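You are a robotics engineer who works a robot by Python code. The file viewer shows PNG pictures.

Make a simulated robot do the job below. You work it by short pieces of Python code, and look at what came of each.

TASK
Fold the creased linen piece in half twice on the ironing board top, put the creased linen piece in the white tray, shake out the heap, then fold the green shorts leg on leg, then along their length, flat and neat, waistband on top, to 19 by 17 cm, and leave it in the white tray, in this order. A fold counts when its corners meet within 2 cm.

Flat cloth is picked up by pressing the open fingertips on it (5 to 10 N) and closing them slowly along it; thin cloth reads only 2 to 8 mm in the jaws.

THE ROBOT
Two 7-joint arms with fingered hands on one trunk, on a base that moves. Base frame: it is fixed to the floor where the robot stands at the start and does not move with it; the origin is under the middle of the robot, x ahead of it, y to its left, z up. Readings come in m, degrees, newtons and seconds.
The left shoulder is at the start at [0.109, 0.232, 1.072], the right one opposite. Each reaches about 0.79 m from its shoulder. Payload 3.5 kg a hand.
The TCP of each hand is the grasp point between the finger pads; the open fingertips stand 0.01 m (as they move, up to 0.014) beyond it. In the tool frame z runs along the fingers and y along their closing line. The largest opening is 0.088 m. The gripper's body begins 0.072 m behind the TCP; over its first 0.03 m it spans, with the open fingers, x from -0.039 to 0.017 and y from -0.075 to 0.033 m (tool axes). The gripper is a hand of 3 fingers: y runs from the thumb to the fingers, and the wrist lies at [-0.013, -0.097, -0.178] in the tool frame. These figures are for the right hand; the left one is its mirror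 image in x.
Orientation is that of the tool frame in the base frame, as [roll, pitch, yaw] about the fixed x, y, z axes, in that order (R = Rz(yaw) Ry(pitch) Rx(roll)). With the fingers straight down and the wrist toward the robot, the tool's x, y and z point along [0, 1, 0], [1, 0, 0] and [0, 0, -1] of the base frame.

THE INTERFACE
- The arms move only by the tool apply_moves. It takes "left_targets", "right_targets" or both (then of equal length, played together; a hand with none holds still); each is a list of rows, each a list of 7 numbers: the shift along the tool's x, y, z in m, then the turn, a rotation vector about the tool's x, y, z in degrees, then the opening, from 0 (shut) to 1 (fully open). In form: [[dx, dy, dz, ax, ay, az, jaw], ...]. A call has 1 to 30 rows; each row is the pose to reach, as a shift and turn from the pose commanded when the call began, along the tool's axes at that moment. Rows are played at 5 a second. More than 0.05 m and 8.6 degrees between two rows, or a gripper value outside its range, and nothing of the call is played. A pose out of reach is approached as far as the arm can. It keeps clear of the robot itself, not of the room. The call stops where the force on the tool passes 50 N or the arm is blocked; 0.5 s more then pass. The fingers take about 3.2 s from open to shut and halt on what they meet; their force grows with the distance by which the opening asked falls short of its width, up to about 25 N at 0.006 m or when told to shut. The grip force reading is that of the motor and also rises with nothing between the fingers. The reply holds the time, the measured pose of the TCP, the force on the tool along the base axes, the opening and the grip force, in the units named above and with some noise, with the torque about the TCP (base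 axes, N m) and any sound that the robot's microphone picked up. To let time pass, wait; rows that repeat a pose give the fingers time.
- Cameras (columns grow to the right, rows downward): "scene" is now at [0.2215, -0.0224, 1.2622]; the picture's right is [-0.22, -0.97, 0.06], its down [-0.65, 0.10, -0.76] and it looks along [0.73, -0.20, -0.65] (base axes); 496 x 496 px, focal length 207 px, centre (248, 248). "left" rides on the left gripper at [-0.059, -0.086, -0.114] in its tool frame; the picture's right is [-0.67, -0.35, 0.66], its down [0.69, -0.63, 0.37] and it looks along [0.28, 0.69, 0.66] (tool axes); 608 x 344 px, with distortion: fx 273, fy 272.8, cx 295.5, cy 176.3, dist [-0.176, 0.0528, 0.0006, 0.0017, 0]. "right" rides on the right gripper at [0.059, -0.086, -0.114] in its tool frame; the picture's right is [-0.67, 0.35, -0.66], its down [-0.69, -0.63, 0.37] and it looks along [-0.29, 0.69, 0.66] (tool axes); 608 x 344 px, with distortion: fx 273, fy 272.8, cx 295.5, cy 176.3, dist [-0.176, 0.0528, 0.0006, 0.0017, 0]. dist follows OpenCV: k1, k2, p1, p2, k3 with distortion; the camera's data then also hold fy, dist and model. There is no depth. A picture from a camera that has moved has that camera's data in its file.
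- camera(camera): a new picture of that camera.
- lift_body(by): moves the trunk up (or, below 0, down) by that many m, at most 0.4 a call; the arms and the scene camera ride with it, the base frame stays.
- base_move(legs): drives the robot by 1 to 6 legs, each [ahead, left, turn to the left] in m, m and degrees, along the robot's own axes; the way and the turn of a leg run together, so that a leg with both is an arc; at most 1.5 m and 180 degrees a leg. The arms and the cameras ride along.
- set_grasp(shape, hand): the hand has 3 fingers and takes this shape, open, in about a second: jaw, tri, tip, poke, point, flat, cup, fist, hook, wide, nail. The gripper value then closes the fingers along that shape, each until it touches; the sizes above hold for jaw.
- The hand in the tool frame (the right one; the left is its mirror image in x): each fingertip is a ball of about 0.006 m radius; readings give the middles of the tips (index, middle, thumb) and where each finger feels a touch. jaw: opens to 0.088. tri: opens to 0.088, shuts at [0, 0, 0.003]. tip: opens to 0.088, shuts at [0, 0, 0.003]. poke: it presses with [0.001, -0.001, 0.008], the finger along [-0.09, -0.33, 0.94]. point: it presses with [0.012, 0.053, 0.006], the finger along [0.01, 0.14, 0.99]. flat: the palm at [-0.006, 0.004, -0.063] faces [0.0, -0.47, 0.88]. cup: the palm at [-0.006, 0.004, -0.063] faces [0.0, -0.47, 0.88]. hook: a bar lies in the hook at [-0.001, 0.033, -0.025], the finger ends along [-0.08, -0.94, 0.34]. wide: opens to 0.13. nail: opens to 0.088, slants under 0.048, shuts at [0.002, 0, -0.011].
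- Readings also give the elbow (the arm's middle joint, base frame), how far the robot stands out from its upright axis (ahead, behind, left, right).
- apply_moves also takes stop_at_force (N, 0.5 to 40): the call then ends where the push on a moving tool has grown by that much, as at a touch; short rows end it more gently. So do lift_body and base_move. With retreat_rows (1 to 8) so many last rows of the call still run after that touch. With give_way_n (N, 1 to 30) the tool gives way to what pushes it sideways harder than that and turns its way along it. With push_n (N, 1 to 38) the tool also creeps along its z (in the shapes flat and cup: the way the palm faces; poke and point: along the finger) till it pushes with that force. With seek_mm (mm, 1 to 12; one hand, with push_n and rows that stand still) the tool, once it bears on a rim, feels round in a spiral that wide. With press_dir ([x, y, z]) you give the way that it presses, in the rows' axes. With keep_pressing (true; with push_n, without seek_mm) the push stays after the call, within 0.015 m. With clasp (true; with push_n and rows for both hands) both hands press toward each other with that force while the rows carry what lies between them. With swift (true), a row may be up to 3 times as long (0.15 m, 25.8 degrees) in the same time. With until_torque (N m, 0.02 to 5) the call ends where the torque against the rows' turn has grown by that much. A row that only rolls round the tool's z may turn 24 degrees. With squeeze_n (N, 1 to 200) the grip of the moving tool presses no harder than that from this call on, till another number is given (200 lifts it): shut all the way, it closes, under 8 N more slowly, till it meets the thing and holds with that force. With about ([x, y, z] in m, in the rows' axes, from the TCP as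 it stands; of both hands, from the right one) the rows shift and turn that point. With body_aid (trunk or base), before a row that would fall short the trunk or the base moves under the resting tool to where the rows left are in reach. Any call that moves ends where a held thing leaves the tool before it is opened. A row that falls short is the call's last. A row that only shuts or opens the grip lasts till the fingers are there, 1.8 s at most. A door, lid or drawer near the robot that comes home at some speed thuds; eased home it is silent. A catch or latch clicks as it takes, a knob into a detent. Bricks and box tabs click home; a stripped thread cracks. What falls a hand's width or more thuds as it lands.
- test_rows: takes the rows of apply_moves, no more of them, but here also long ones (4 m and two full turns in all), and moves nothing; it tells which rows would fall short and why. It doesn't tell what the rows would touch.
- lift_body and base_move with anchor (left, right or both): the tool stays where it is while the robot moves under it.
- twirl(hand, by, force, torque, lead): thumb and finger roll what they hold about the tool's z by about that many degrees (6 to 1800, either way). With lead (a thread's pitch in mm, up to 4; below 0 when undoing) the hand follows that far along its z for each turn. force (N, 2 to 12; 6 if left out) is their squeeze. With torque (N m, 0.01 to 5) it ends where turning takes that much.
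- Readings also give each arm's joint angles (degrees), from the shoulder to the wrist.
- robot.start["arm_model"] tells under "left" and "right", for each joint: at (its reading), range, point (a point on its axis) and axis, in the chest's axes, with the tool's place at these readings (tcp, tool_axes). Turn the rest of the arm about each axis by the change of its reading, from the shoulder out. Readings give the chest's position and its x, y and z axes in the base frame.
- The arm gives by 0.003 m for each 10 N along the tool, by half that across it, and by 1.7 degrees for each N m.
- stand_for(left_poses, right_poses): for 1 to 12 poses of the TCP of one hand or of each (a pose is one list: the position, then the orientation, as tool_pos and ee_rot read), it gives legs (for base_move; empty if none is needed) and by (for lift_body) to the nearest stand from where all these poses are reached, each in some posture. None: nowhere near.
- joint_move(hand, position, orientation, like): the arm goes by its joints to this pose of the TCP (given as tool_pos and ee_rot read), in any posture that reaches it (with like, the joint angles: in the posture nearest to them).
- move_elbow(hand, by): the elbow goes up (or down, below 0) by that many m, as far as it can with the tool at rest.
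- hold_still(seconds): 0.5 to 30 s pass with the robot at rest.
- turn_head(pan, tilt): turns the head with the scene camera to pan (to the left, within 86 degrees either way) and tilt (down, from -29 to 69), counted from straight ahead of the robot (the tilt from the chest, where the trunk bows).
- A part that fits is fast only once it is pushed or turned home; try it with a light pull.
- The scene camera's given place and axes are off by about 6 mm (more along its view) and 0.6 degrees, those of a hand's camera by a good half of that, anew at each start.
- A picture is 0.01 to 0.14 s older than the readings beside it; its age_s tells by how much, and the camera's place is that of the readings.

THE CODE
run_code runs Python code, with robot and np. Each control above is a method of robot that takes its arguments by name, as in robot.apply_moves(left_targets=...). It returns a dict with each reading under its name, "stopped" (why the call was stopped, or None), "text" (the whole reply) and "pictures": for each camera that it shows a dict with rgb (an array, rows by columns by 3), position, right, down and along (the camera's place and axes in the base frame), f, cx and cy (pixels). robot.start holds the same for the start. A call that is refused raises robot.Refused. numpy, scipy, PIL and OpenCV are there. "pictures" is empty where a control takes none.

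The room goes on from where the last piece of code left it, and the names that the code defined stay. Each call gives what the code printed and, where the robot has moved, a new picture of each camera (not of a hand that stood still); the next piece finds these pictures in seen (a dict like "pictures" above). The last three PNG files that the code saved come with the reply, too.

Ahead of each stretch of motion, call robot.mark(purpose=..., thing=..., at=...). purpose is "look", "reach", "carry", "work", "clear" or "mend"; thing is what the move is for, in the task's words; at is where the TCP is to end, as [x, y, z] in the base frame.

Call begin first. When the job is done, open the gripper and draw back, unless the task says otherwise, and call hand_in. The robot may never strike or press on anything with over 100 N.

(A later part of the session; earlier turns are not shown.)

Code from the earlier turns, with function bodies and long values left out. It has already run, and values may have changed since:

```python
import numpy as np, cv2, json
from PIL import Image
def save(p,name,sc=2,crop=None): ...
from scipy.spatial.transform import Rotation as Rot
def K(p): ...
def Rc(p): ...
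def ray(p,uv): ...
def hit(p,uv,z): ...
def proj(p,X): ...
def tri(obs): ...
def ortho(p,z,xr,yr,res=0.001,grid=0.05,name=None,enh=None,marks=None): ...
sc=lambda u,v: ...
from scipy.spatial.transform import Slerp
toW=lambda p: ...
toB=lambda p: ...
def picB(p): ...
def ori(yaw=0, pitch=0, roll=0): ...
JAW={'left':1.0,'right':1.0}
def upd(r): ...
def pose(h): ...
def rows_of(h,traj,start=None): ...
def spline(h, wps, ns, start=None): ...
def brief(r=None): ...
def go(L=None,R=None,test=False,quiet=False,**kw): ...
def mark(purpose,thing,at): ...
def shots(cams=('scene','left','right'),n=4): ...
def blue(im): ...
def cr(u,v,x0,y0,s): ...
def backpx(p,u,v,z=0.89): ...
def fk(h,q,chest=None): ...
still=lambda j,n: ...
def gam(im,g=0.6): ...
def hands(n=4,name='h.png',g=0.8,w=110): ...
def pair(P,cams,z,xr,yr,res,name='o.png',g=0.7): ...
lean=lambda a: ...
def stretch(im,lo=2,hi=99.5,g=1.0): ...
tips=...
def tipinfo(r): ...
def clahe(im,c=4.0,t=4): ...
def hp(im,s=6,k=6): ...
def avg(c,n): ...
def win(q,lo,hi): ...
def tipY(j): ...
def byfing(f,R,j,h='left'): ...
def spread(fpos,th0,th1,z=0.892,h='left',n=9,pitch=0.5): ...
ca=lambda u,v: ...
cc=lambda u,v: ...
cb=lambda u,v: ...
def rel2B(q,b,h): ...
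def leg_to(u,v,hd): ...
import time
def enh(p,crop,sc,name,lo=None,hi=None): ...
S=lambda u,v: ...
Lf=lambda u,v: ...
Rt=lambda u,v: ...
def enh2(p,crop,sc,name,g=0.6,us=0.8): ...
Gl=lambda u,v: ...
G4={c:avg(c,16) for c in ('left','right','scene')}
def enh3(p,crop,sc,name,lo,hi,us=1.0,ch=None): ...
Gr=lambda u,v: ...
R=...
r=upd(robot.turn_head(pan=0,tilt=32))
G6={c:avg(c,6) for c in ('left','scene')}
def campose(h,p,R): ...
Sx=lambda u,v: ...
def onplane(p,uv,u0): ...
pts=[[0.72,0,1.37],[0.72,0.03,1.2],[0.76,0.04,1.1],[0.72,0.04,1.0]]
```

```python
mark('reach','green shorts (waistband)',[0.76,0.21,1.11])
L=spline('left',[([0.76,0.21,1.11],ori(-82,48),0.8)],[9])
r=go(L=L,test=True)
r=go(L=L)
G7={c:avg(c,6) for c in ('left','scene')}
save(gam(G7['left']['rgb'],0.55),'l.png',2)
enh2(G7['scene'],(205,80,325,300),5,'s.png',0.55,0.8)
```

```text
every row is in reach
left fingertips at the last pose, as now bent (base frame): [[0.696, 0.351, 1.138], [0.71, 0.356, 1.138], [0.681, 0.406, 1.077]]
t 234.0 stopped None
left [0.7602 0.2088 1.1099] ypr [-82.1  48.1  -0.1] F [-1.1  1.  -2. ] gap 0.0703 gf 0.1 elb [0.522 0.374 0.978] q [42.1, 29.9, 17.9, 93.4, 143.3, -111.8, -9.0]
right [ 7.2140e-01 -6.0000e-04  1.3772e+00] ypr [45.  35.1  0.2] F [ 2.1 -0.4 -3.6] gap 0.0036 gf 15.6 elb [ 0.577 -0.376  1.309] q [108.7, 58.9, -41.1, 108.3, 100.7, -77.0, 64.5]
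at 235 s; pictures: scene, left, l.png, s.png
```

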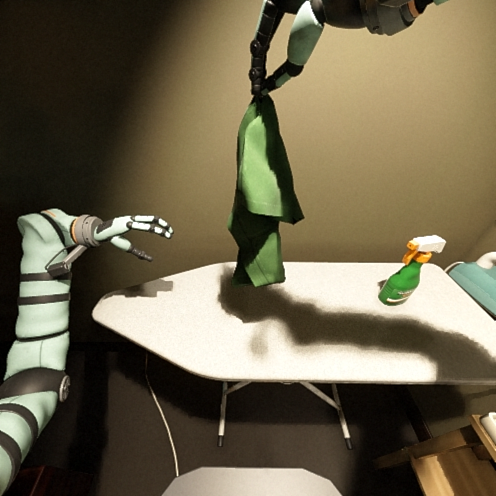

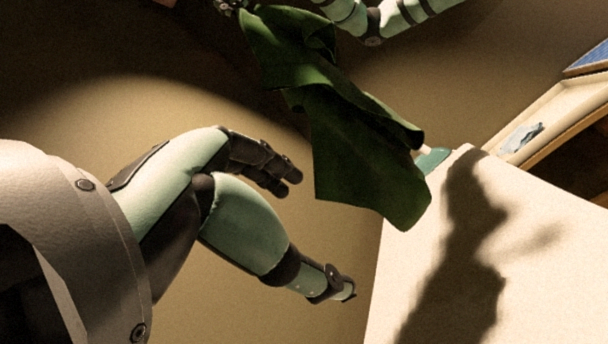

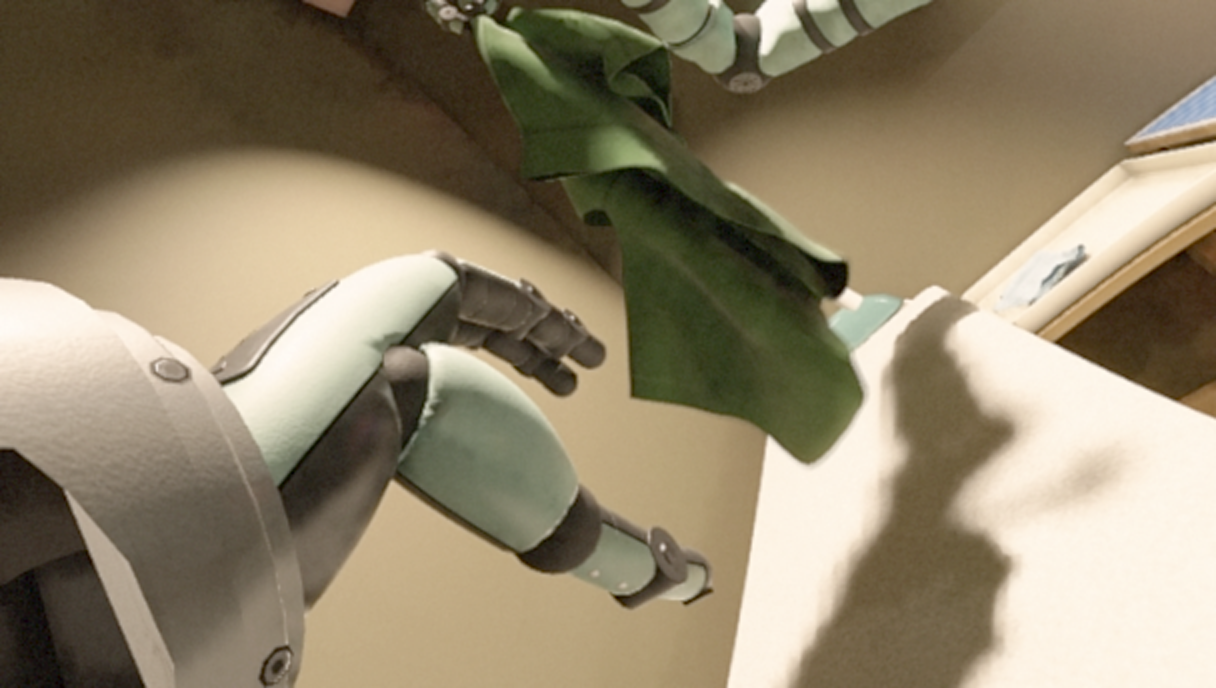

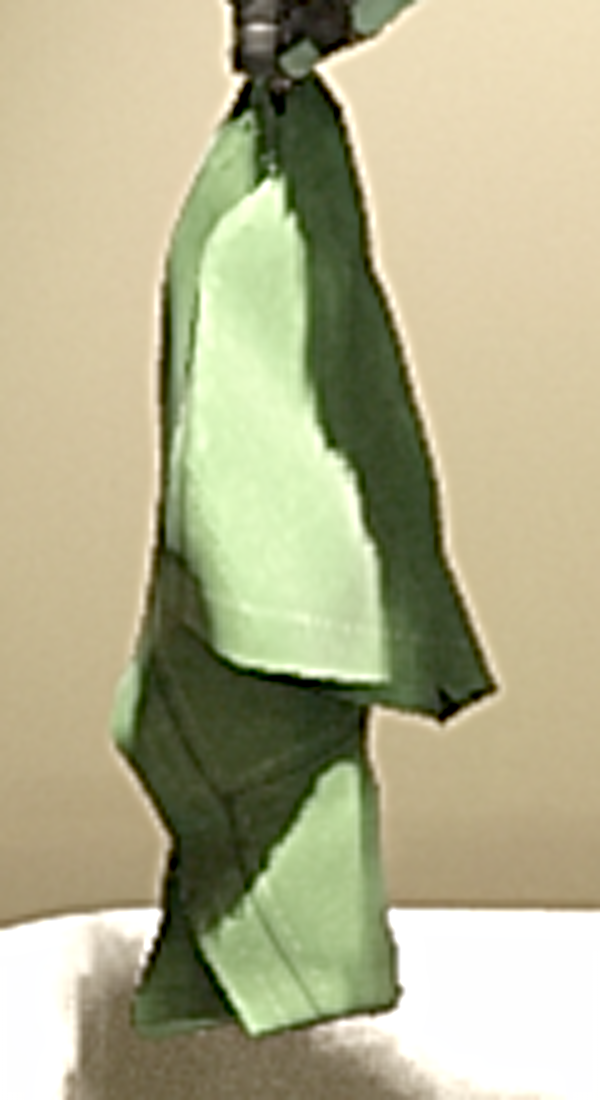

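```python
def upright(p,target,dist_w=0.3,dist_h=0.44,res=0.0004,name=None,g=0.5,us=0.8,hi=None):
    # view on the vertical plane through target that faces the camera
    o=np.array(p['position']); d=np.array(target)-o; d[2]=0; d/=np.linalg.norm(d); rt=np.array([d[1],-d[0],0])
    xs=np.arange(-dist_w/2,dist_w/2,res); zs=np.arange(dist_h/2,-dist_h/2,-res)
    ZZ,XX=np.meshgrid(zs,xs,indexing='ij')
    X=np.array(target)+XX.ravel()[:,None]*rt+ZZ.ravel()[:,None]*np.array([0,0,1.])
    uv=proj(p,X).reshape(ZZ.shape+(2,)).astype(np.float32)
    im=cv2.remap(p['f32'],uv[...,0],uv[...,1],cv2.INTER_CUBIC)
    m=(im[...,1]>im[...,0]*1.12+1); h_=np.percentile(im[...,1][m],98) if hi is None else hi
    o_=np.clip(im/h_,0,1)**g*255; b=cv2.GaussianBlur(o_,(0,0),6); o_=np.clip(o_+us*(o_-b),0,255).astype(np.uint8)
    if name: Image.fromarray(o_).save(name)
    return lambda u,v:(p,tuple(uv[int(v),int(u)].astype(float)))
G7['left']=avg('left',16); print(robot.camera(camera='scene').get('t'))
UL=upright(G7['left'],[0.72,0.02,1.19],name='l.png',g=0.6)
G7['scene']=avg('scene',8)
US=upright(G7['scene'],[0.71,0.0,1.19],name='s.png',g=0.6)
```

```text
None
at 235 s; pictures: l.png, s.png
```

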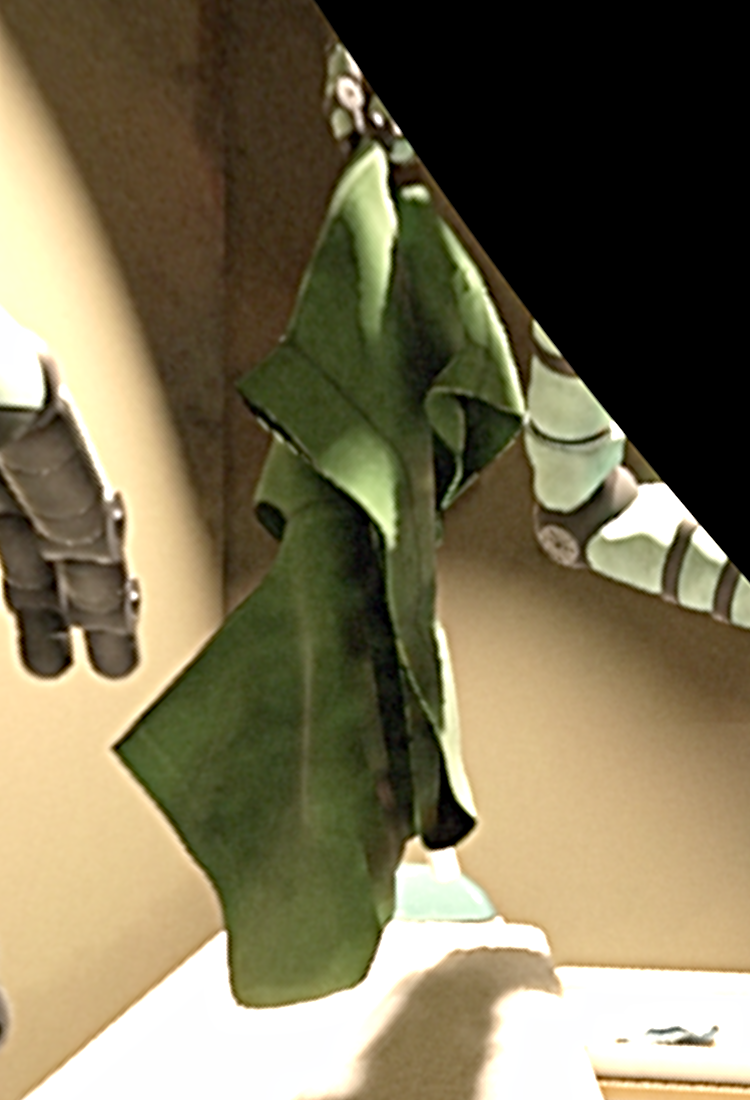

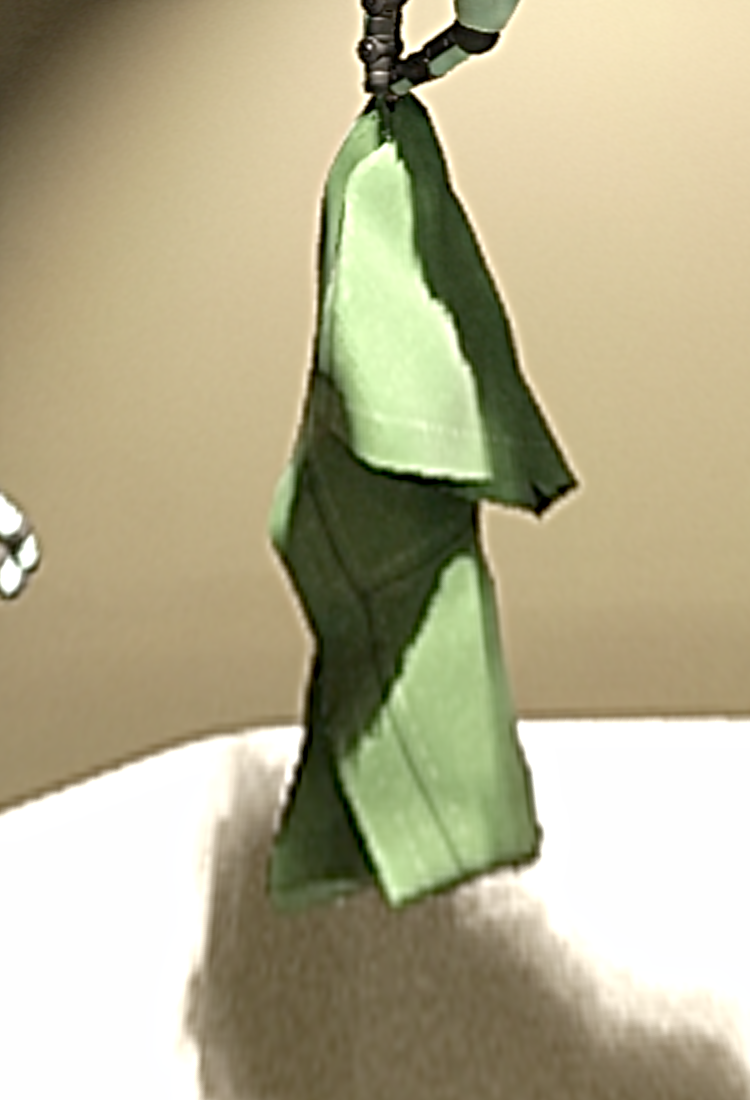

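```python
print('Wb',tri([US(396,908),UL(476,826)]))
print('Wb alt',tri([US(396,908),UL(425,848)]))
print('side',tri([US(540,855),UL(425,848)]))
print('side2',tri([US(540,855),UL(412,836)]))
print('edge',tri([US(335,765),UL(440,735)]),tri([US(315,640),UL(400,660)]))
print('bump',tri([US(272,535),UL(395,540)]))
print('hem out',tri([US(275,908),UL(240,1003)]),tri([US(275,908),UL(360,985)]))
# epipolar lines of scene points drawn in the upright left view
im=np.array(Image.open('l.png'))
o=np.array(G7['left']['position']); tg=np.array([0.72,0.02,1.19]); d=tg-o; d[2]=0; d/=np.linalg.norm(d); rt=np.array([d[1],-d[0],0])
def toUL(X):
    X=np.array(X); t=((tg-o)@d)/((X-o)@d); Y=o+t*(X-o); return int(((Y-tg)@rt+0.15)/0.0004),int((0.22-(Y[2]-tg[2]))/0.0004)
for k,uv in enumerate([(396,908),(540,855),(335,765),(315,640),(272,535),(275,908)]):
    p,w=US(*uv); pts=[toUL(onplane(p,w,u0)) for u0 in (0.62,0.66,0.70,0.74,0.78,0.82)]
    cv2.polylines(im,[np.array(pts)],False,(255,0,0),1); cv2.putText(im,str(k),pts[0],0,0.6,(255,0,0),1)
    for q in pts: cv2.circle(im,q,2,(255,0,0),-1)
Image.fromarray(im).save('l2.png')
enh2(G7['left'],(360,100,450,190),11,'l3.png',0.5,0.8)
enh2(G7['scene'],(220,230,300,300),12,'s3.png',0.6,0.8)
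```

```text
Wb (array([ 0.6811, -0.007 ,  1.0779]), [array([-0.1,  0.9]), array([-1.5,  0.1])])
Wb alt (array([ 0.6991, -0.008 ,  1.0646]), [array([ 0.1, -1.7]), array([ 2.8, -0.1])])
side (array([ 0.7086, -0.0665,  1.0609]), [array([-0.1,  2.5]), array([-3.6,  0. ])])
side2 (array([ 0.712 , -0.0668,  1.0638]), [array([-0. ,  0.3]), array([-0.4,  0. ])])
edge (array([0.6951, 0.0154, 1.1169]), [array([0. , 0.7]), array([-1.2, -0. ])]) (array([0.7118, 0.0239, 1.1484]), [array([0.2, 1.9]), array([-3.1, -0.3])])
bump (array([0.7116, 0.0408, 1.1918]), [array([0.4, 1.8]), array([-2.7, -0.5])])
hem out (array([0.7594, 0.0448, 1.0078]), [array([ 0.2, -4.9]), array([10.7,  0.1])]) (array([0.7252, 0.0424, 1.0252]), [array([-0.2,  1.3]), array([-2.9, -0. ])])
at 235 s; pictures: l2.png, l3.png, s3.png
```

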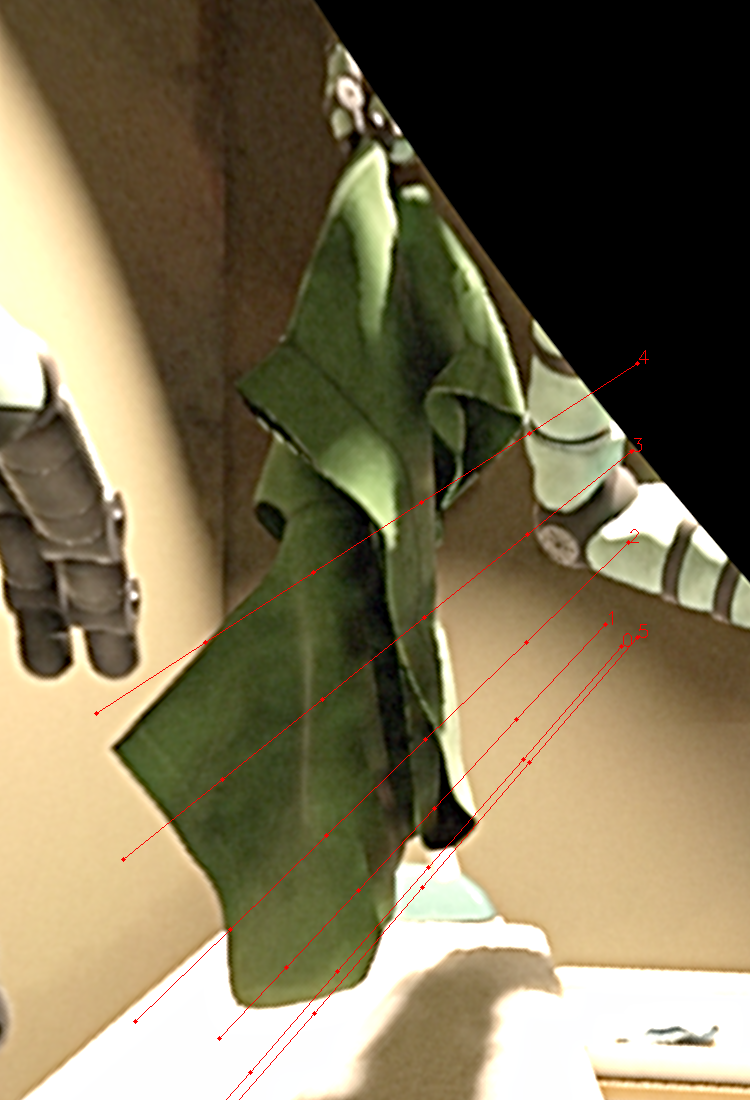

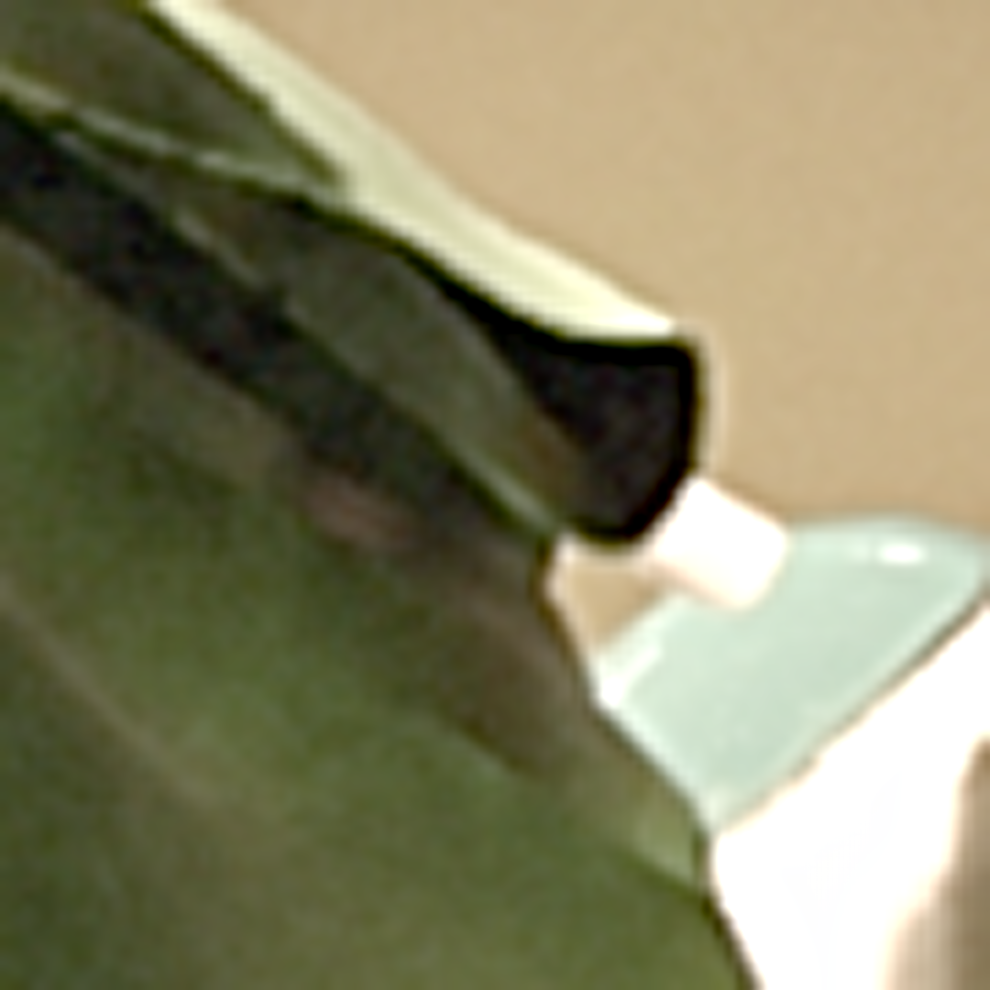

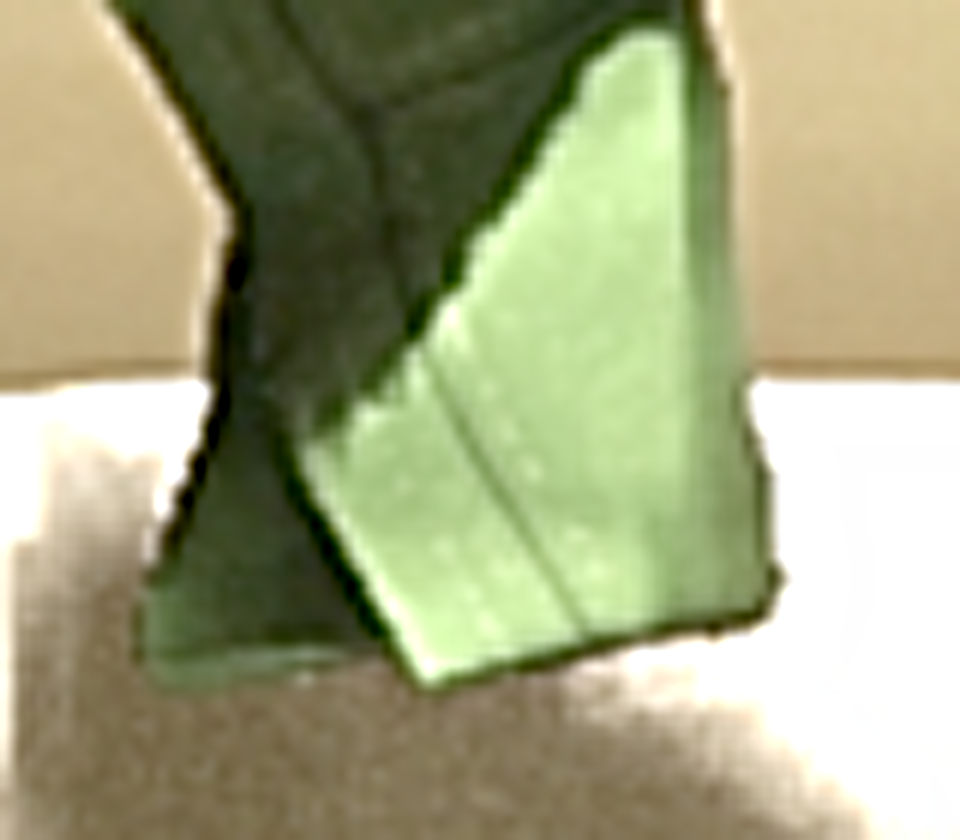

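```python
def frame(z,y):
    z=np.array(z,float); z/=np.linalg.norm(z); y=np.array(y,float); y-=z*(y@z); y/=np.linalg.norm(y); return np.c_[np.cross(y,z),y,z]
Wb=np.array([0.681,-0.003,1.077]); ew=np.array([0.30,0.47,0.83]); es=np.array([0.33,-0.91,-0.25])
Rw=frame([0.18,-0.96,-0.2],[0.93,0.25,-0.25])
g=Wb+0.017*ew+0.017*es
pre=g-0.065*Rw[:,2]-0.010*Rw[:,1]
print(g,pre,Rw.round(2), 'wrist',g+Rw@np.array([0.013,-0.097,-0.178]))
print(np.degrees(Rot.from_matrix(pose('left')[1].T@Rw).magnitude()))
L=spline('left',[(pre,Rw,0.42)],[12])
r=go(L=L,test=True)
L2=spline('left',[(pre,Rw,0.42),(g,Rw,0.42)],[12,4]); r=go(L=L2,test=True)
print(proj(campose('left',pre,Rw),[Wb,g]))
```

```text
[ 0.69171 -0.01048  1.08686] [0.67058385 0.04981411 1.10245827] [[-0.29  0.94  0.18]
 [ 0.14  0.23 -0.96]
 [-0.95 -0.26 -0.2 ]] wrist [0.56468017 0.14051213 1.1350969 ]
109.34335304886913
left hand would fall short: row 11, 12 (row 11: joint 4 at its end (1 is at the shoulder); short by 0.003 m and 1.0 degrees; another posture of the arm reaches the last pose; with body_aid the robot looks for a place from which the rows are in reach)
left fingertips at the last pose, as now bent (base frame): [[0.678, 0.221, 1.096], [0.674, 0.221, 1.081], [0.605, 0.184, 1.112]]
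left hand would fall short: row 11, 12, 13, 14 (row 11: joint 4 at its end (1 is at the shoulder); short by 0.014 m and 10.0 degrees; another posture of the arm reaches the last pose; with body_aid the robot looks for a place from which the rows are in reach)
left fingertips at the last pose, as now bent (base frame): [[0.713, 0.167, 1.08], [0.709, 0.167, 1.065], [0.64, 0.131, 1.096]]
[[339.77614145 252.90297911]
 [354.34143331 237.41526814]]
at 235 s; pictures: scene
```

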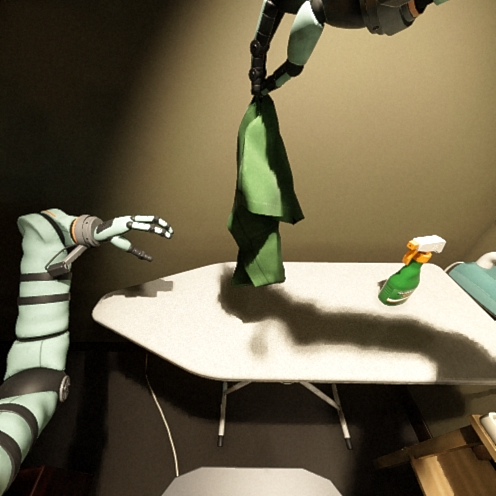

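```python
def ease(h,p1,R1,j1,n):
    p0,r0=pose(h); sl=Slerp([0,1],Rot.from_matrix([r0,R1])); out=[]
    for i in range(1,n+1):
        s=0.5-0.5*np.cos(np.pi*i/n); out.append((p0+(np.array(p1)-p0)*s,sl(s).as_matrix(),JAW[h]+(j1-JAW[h])*i/n))
    return out
sh=np.array([0.06,0,0])
pr,Rr=pose('right')
R=ease('right',pr+sh,Rr,0,13)
L=spline('left',[(pre+sh+[-0.005,0.05,0.01],Slerp([0,1],Rot.from_matrix([pose('left')[1],Rw]))(10/13).as_matrix(),0.45),(pre+sh+[0,0.01,0],Rw,0.42)],[10,3])
r=go(L=L,R=R,test=True)
print(max(np.degrees(Rot.from_matrix(a[1].T@b[1]).magnitude()) for a,b in zip(L[:-1],L[1:])))
```

```text
every row is in reach
left fingertips at the last pose, as now bent (base frame): [[0.734, 0.245, 1.096], [0.73, 0.245, 1.081], [0.661, 0.208, 1.112]]
right fingertips at the last pose, as now bent (base frame): [[0.757, 0.188, 1.378], [0.772, 0.184, 1.38], [0.76, 0.181, 1.379]]
8.411027157605336
at 235 s; pictures: scene
```

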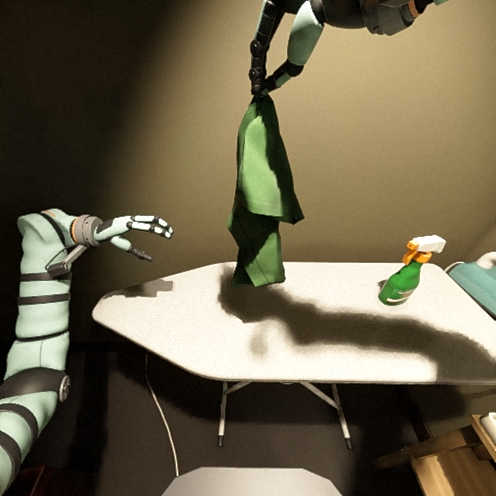

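```python
mark('reach','green shorts (waist corner)',g+sh)
r=go(L=L,R=R)
time.sleep(2)
G8={c:avg(c,6) for c in ('left','scene')}
save(gam(G8['left']['rgb'],0.55),'l.png',2)
enh2(G8['scene'],(190,190,310,300),8,'s.png',0.6,0.6)
print(proj(G8['left'],[Wb+sh,g+sh]))
```

```text
t 238.4 stopped None
left [0.7303 0.0601 1.1023] ypr [ 14.1 -14.9 -77.7] F [-1.5 -0.5 -2. ] gap 0.0379 gf 0.0 elb [0.476 0.297 0.91 ] q [31.1, 14.0, -5.0, 135.4, 66.7, -97.6, 124.7]
right [ 0.7815 -0.0015  1.3776] ypr [45.  35.1  0.2] F [ 1.  -1.  -1.7] gap 0.0034 gf 15.1 elb [ 0.594 -0.358  1.295] q [106.2, 53.9, -41.3, 96.6, 99.0, -73.7, 52.7]
[[351.20140067 255.46104553]
 [365.20881688 240.22710775]]
at 239 s; pictures: scene, right, left, l.png, s.png
```

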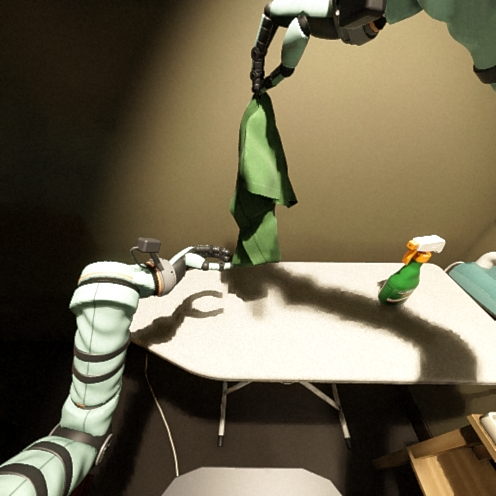

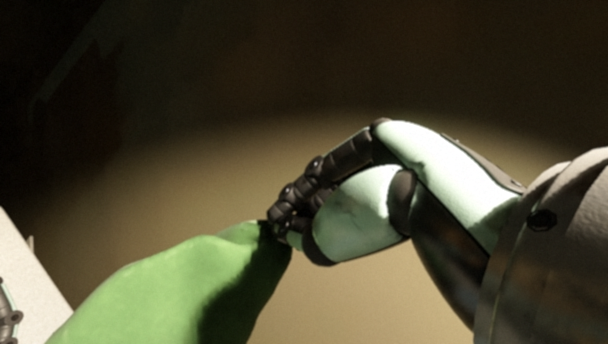

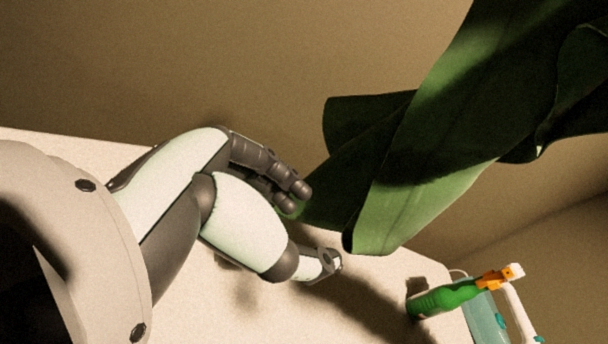

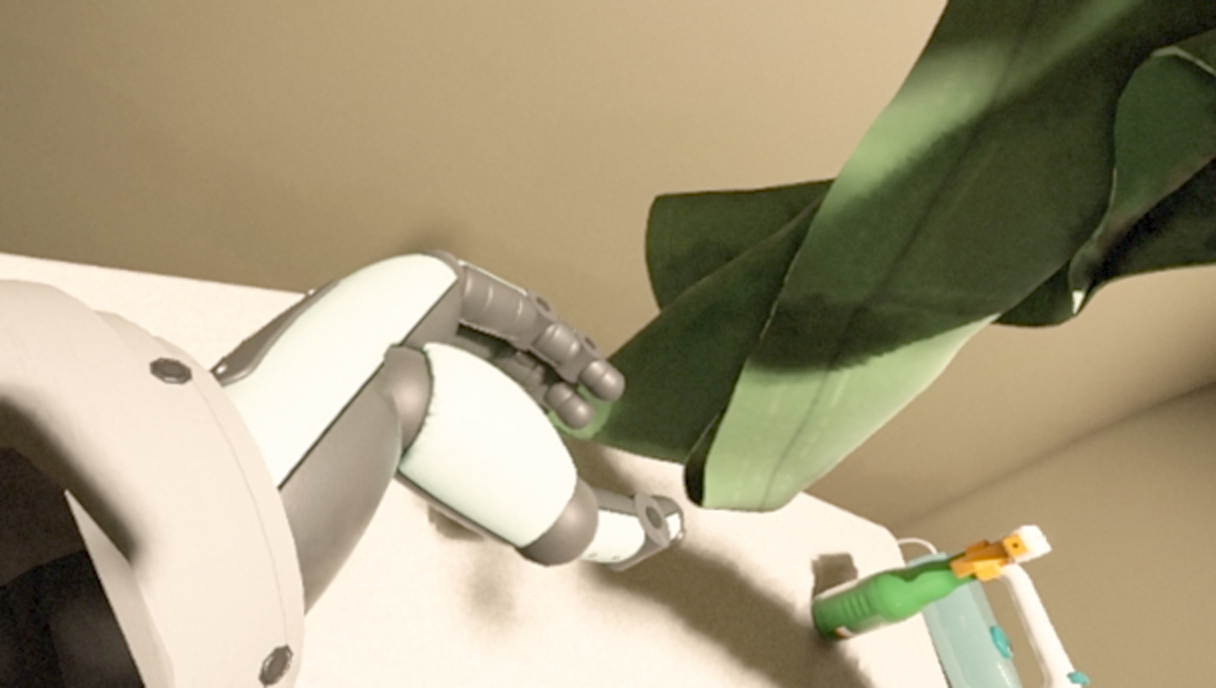

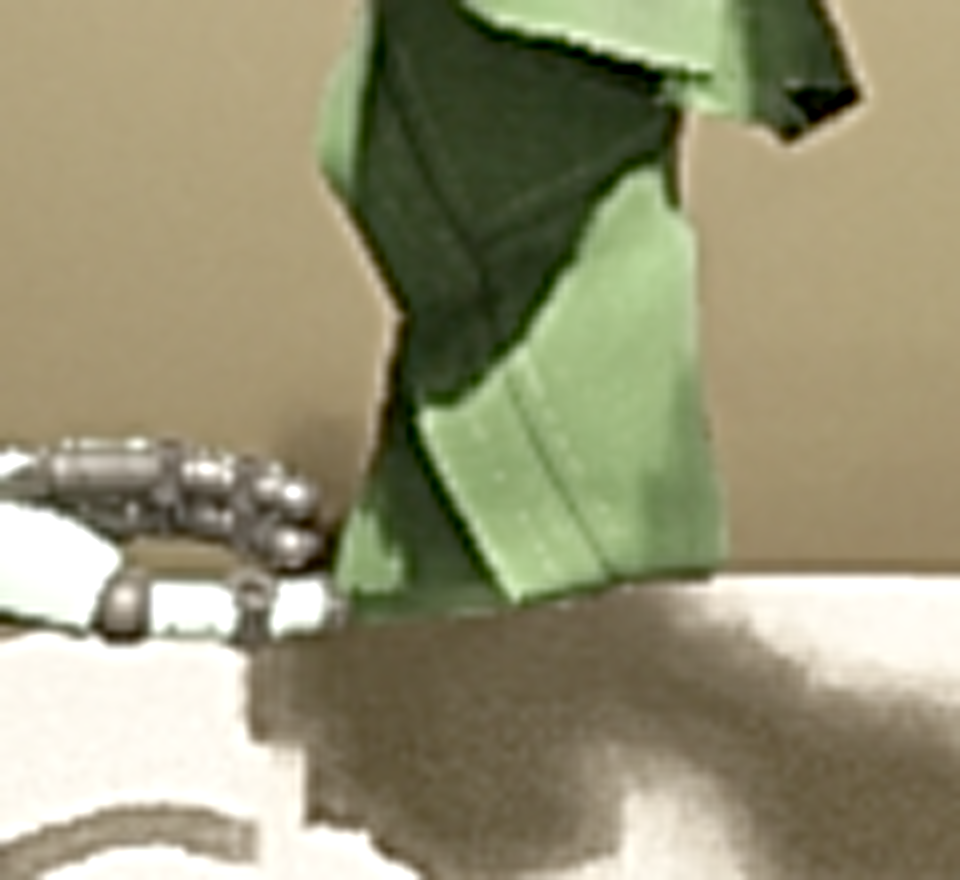

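```python
old=dict(G7['left']); old['position']=np.array(old['position'])+(pose('right')[0]-pr)
A=lambda u,v:(G8['left'],(u/2-.25,v/2-.25)); B=lambda u,v:(G8['scene'],cr(u,v,190,190,8))
print(tri([A(704,507),B(515,603)]), tri([A(704,507),(old,UL(476,826)[1])]))
print('seam end',tri([A(764,511),B(612,580)]))
print('edge',tri([A(745,365),B(420,408)]))
print('seam shade',tri([A(830,370),B(505,365)]))
print(np.round(tips('left'),4))
```

```text
(array([ 0.7444, -0.0052,  1.0767]), [array([ 0.6, -0.9]), array([-0.1,  0.4])]) (array([ 0.7407, -0.0013,  1.0786]), [array([-0.6,  1.2]), array([-0.9,  0. ])])
seam end (array([ 0.7456, -0.0309,  1.0849]), [array([ 0.2, -0.4]), array([-0. ,  0.2])])
edge (array([0.7672, 0.02  , 1.1257]), [array([ 0. , -0.1]), array([0., 0.])])
seam shade (array([ 0.7627, -0.0018,  1.1433]), [array([-0.2,  0.5]), array([-0. , -0.2])])
[[0.7561 0.0621 1.0999]
 [0.751  0.0645 1.0872]
 [0.7067 0.0516 1.1086]]
at 239 s; pictures: none, as the robot has not moved
```

```python
Wb=np.array([0.743,-0.002,1.078]); ew=np.array([0.385,0.42,0.82]); es=np.array([0.05,-0.95,0.3])
Rw=frame([0.12,-0.97,0.17],[0.93,0.05,-0.33])
g=Wb+0.018*ew+0.016*es
mark('reach','green shorts (waist corner)',g)
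L=spline('left',[(g-0.032*Rw[:,2]-0.007*Rw[:,1],Rw,0.40),(g-0.006*Rw[:,1],Rw,0.36)],[4,3])
r=go(L=L,test=True)
r=go(L=L)
G9={c:avg(c,3) for c in ('left','scene')}
enh2(G9['left'],(240,130,440,310),5,'l.png',0.6,0.5)
enh2(G9['scene'],(190,190,310,300),8,'s.png',0.6,0.6)
```

```text
every row is in reach
left fingertips at the last pose, as now bent (base frame): [[0.752, 0.17, 1.096], [0.748, 0.166, 1.083], [0.705, 0.156, 1.108]]
t 241.1 stopped None
left [ 0.7448 -0.0102  1.0998] ypr [   3.3  -19.3 -100.4] F [-1.  -0.6 -3.1] gap 0.0319 gf 0.1 elb [0.457 0.284 0.898] q [27.8, 12.1, -17.4, 125.1, 52.7, -60.3, 121.1]
right [ 0.7816 -0.0017  1.3776] ypr [45.  35.1  0.2] F [-0.1 -1.1 -2.6] gap 0.0034 gf 14.7 elb [ 0.594 -0.358  1.295] q [106.1, 53.9, -41.3, 96.6, 99.0, -73.7, 52.7]
at 243 s; pictures: scene, left, l.png, s.png
```

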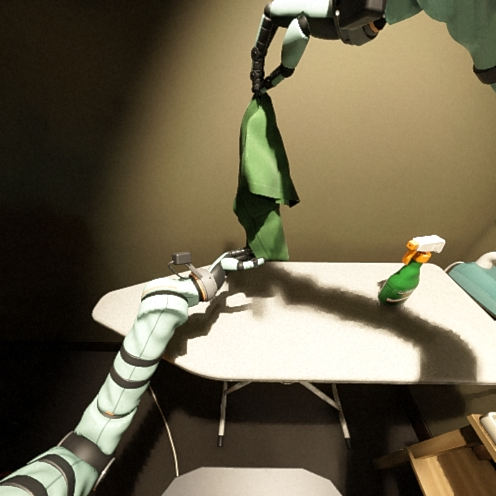

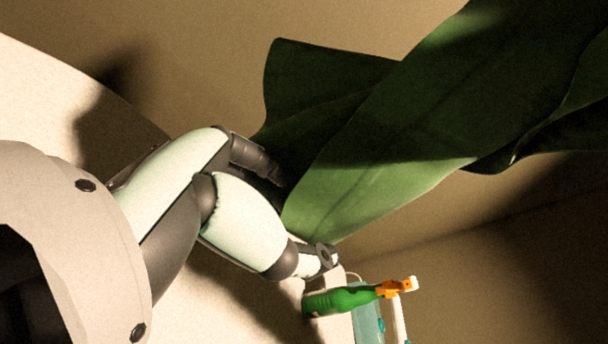

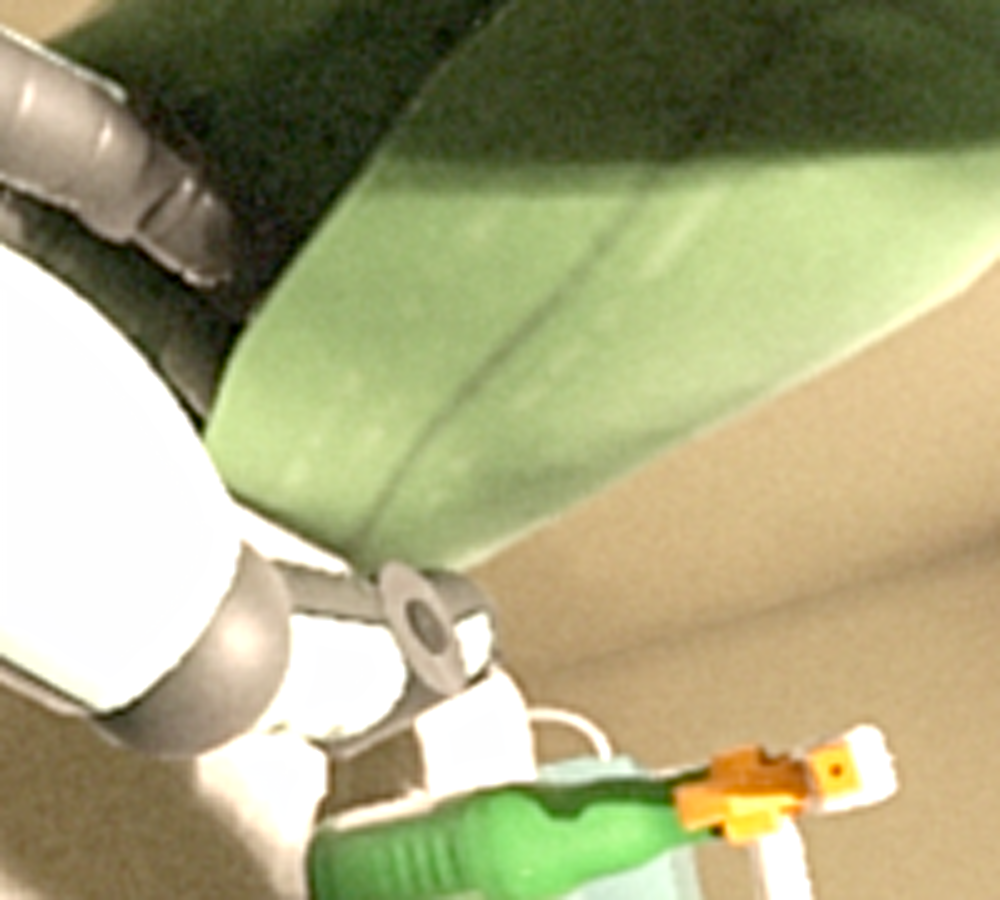

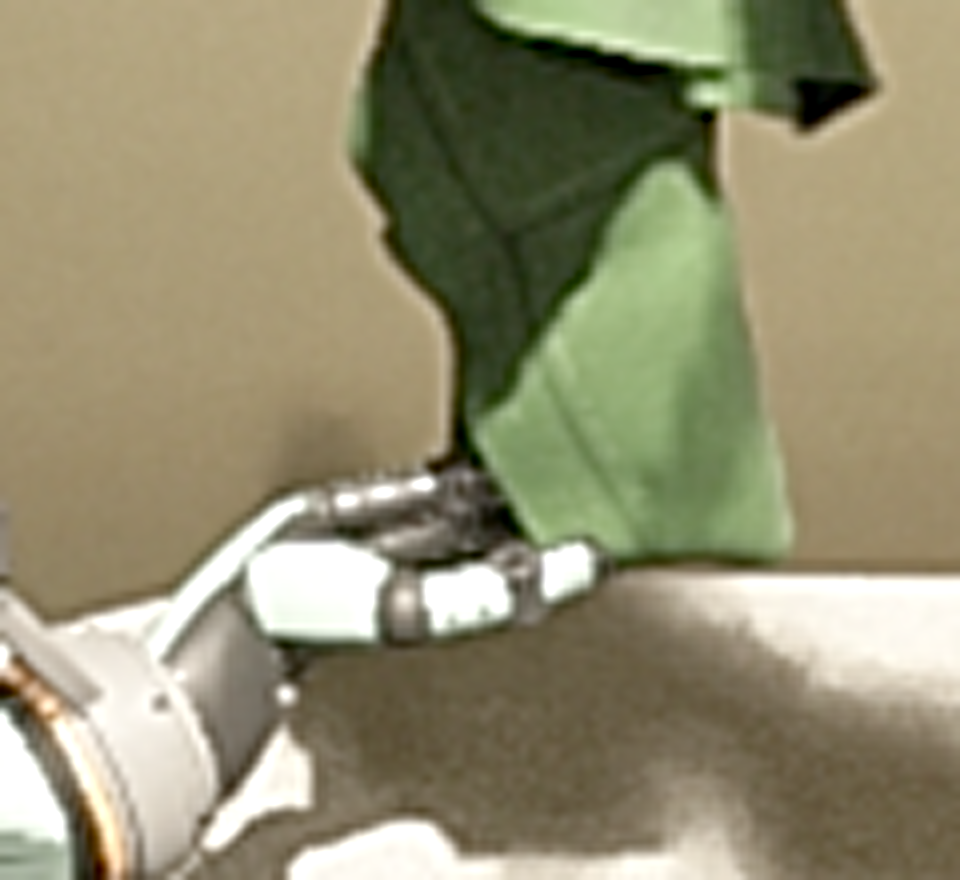

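```python
G9={c:avg(c,4) for c in ('left','scene')}
enh2(G9['left'],(240,130,440,310),5,'l.png',0.6,0.5)
enh2(G9['scene'],(190,190,310,300),8,'s.png',0.6,0.6)
A=lambda u,v:(G9['left'],cr(u,v,240,130,5)); B=lambda u,v:(G9['scene'],cr(u,v,190,190,8))
p,R_=pose('left')
for nm,a,b in (('seam end',(352,565),(655,558)),('edge',(375,160),(470,425)),('seam',(660,165),(545,365))):
    X,e=tri([A(*a),B(*b)]); print(nm,X,e,'tool',(R_.T@(X-p)).round(4))
```

```text
seam end [ 0.753  -0.043   1.0855] [array([ 0.9, -1.2]), array([-0. ,  0.5])] tool [0.0172 0.0107 0.0306]
edge [0.7714 0.007  1.1175] [array([-0.1,  0.2]), array([-0. , -0.1])] tool [-0.0282  0.0202 -0.0108]
seam [ 0.7684 -0.0112  1.1424] [array([-2.3,  4.5]), array([-0.5, -1.3])] tool [-0.0468  0.0081  0.0109]
at 243 s; pictures: l.png, s.png
```

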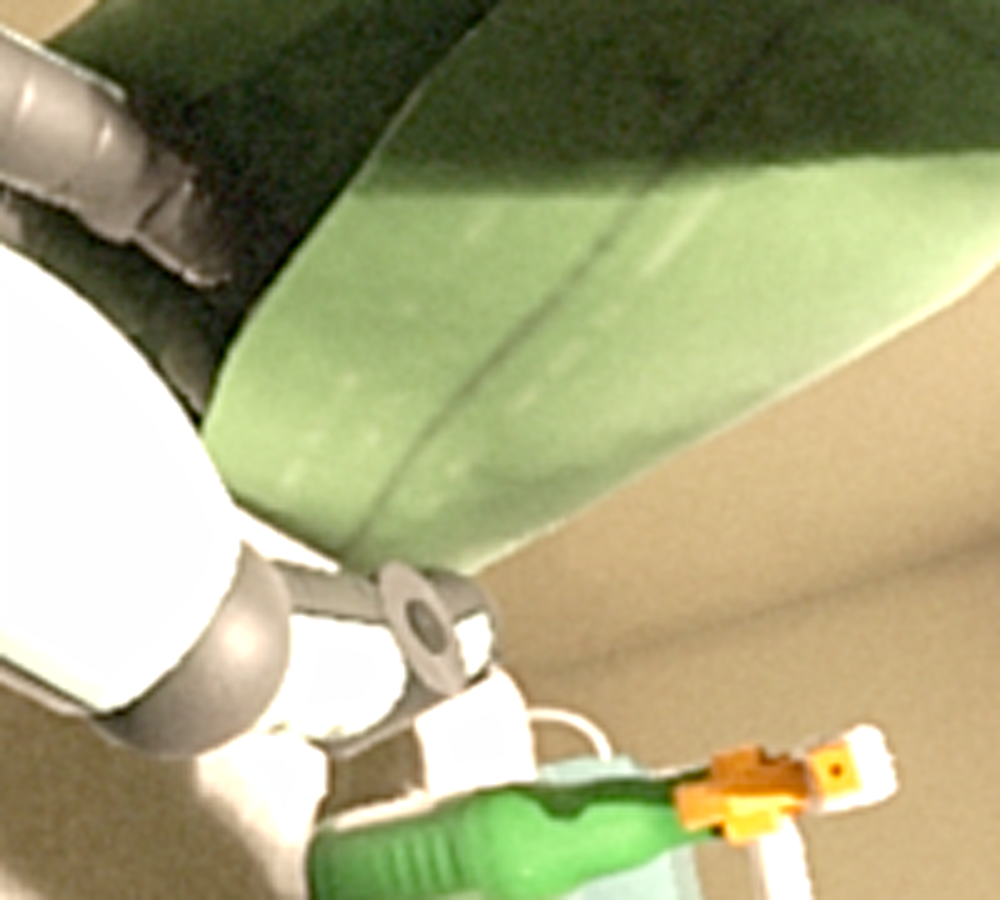

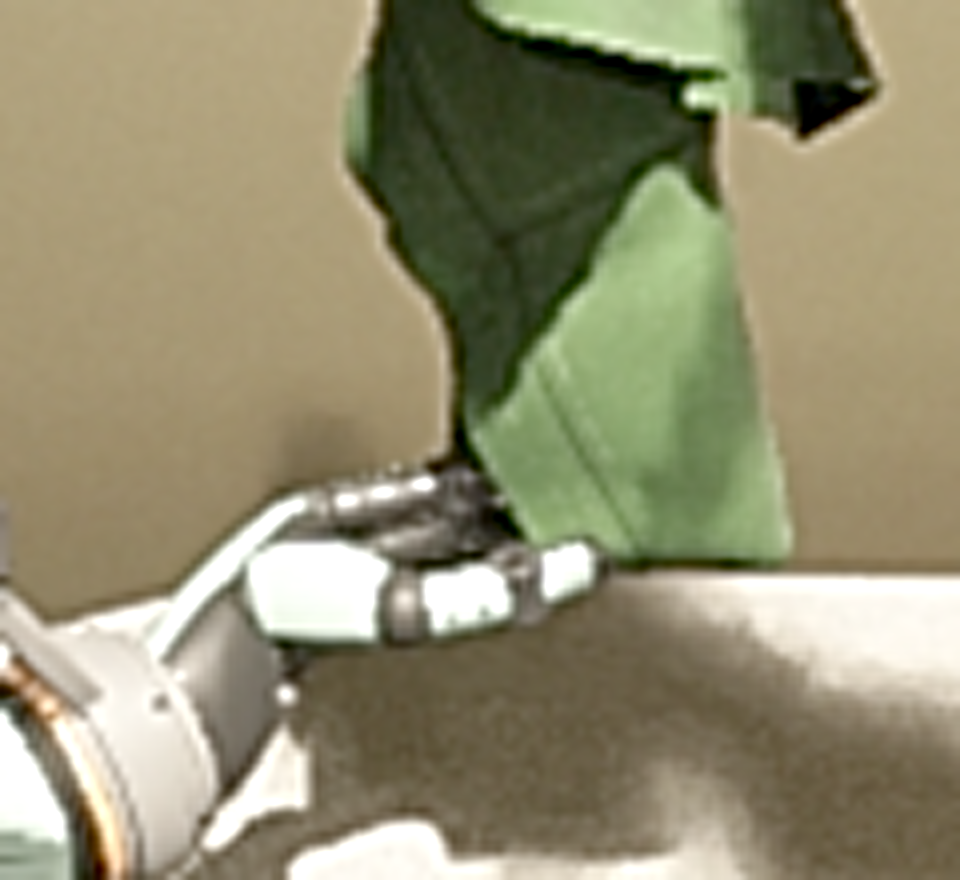

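```python
rows=[[0,0.001,0.006,0,0,0,0.32],[0,0.002,0.012,0,0,0,0.27],[0,0.003,0.017,0,0,0,0.21],[0,0.005,0.018,0,0,0,0.14],[0,0.006,0.018,0,0,0,0.07],[0,0.007,0.018,0,0,0,0],[0,0.007,0.018,0,0,0,0]]
r=upd(robot.apply_moves(left_targets=rows,squeeze_n=15)); JAW['left']=0; brief(r); tipinfo(r)
G9={c:avg(c,3) for c in ('left','scene')}
enh2(G9['left'],(240,130,440,310),5,'l.png',0.6,0.5)
enh2(G9['scene'],(190,190,310,300),8,'s.png',0.6,0.6)
```

```text
t 245.7 stopped None
left [ 0.7536 -0.0267  1.1005] ypr [   3.4  -19.3 -100.4] F [-0.2 -0.1 -4. ] gap 0.0 gf 14.9 elb [0.472 0.285 0.905] q [30.8, 12.8, -20.4, 122.4, 49.1, -57.8, 124.2]
right [ 0.7816 -0.0018  1.3776] ypr [45.  35.1  0.2] F [ 0.1 -0.8 -2.8] gap 0.0034 gf 14.8 elb [ 0.594 -0.358  1.294] q [106.3, 53.9, -41.3, 96.6, 99.1, -73.8, 52.7]
{'left_fingertips': [[-0.0049, 0.0017, 0.0028], [0.0103, 0.0007, 0.0038], [0.0012, -0.0087, 0.0024]], 'right_fingertips': [[0.0063, 0.0039, 0.002], [-0.0089, 0.0076, 0.0038], [0.0002, -0.0001, -0.0009]]}
at 248 s; pictures: scene, left, l.png, s.png
```

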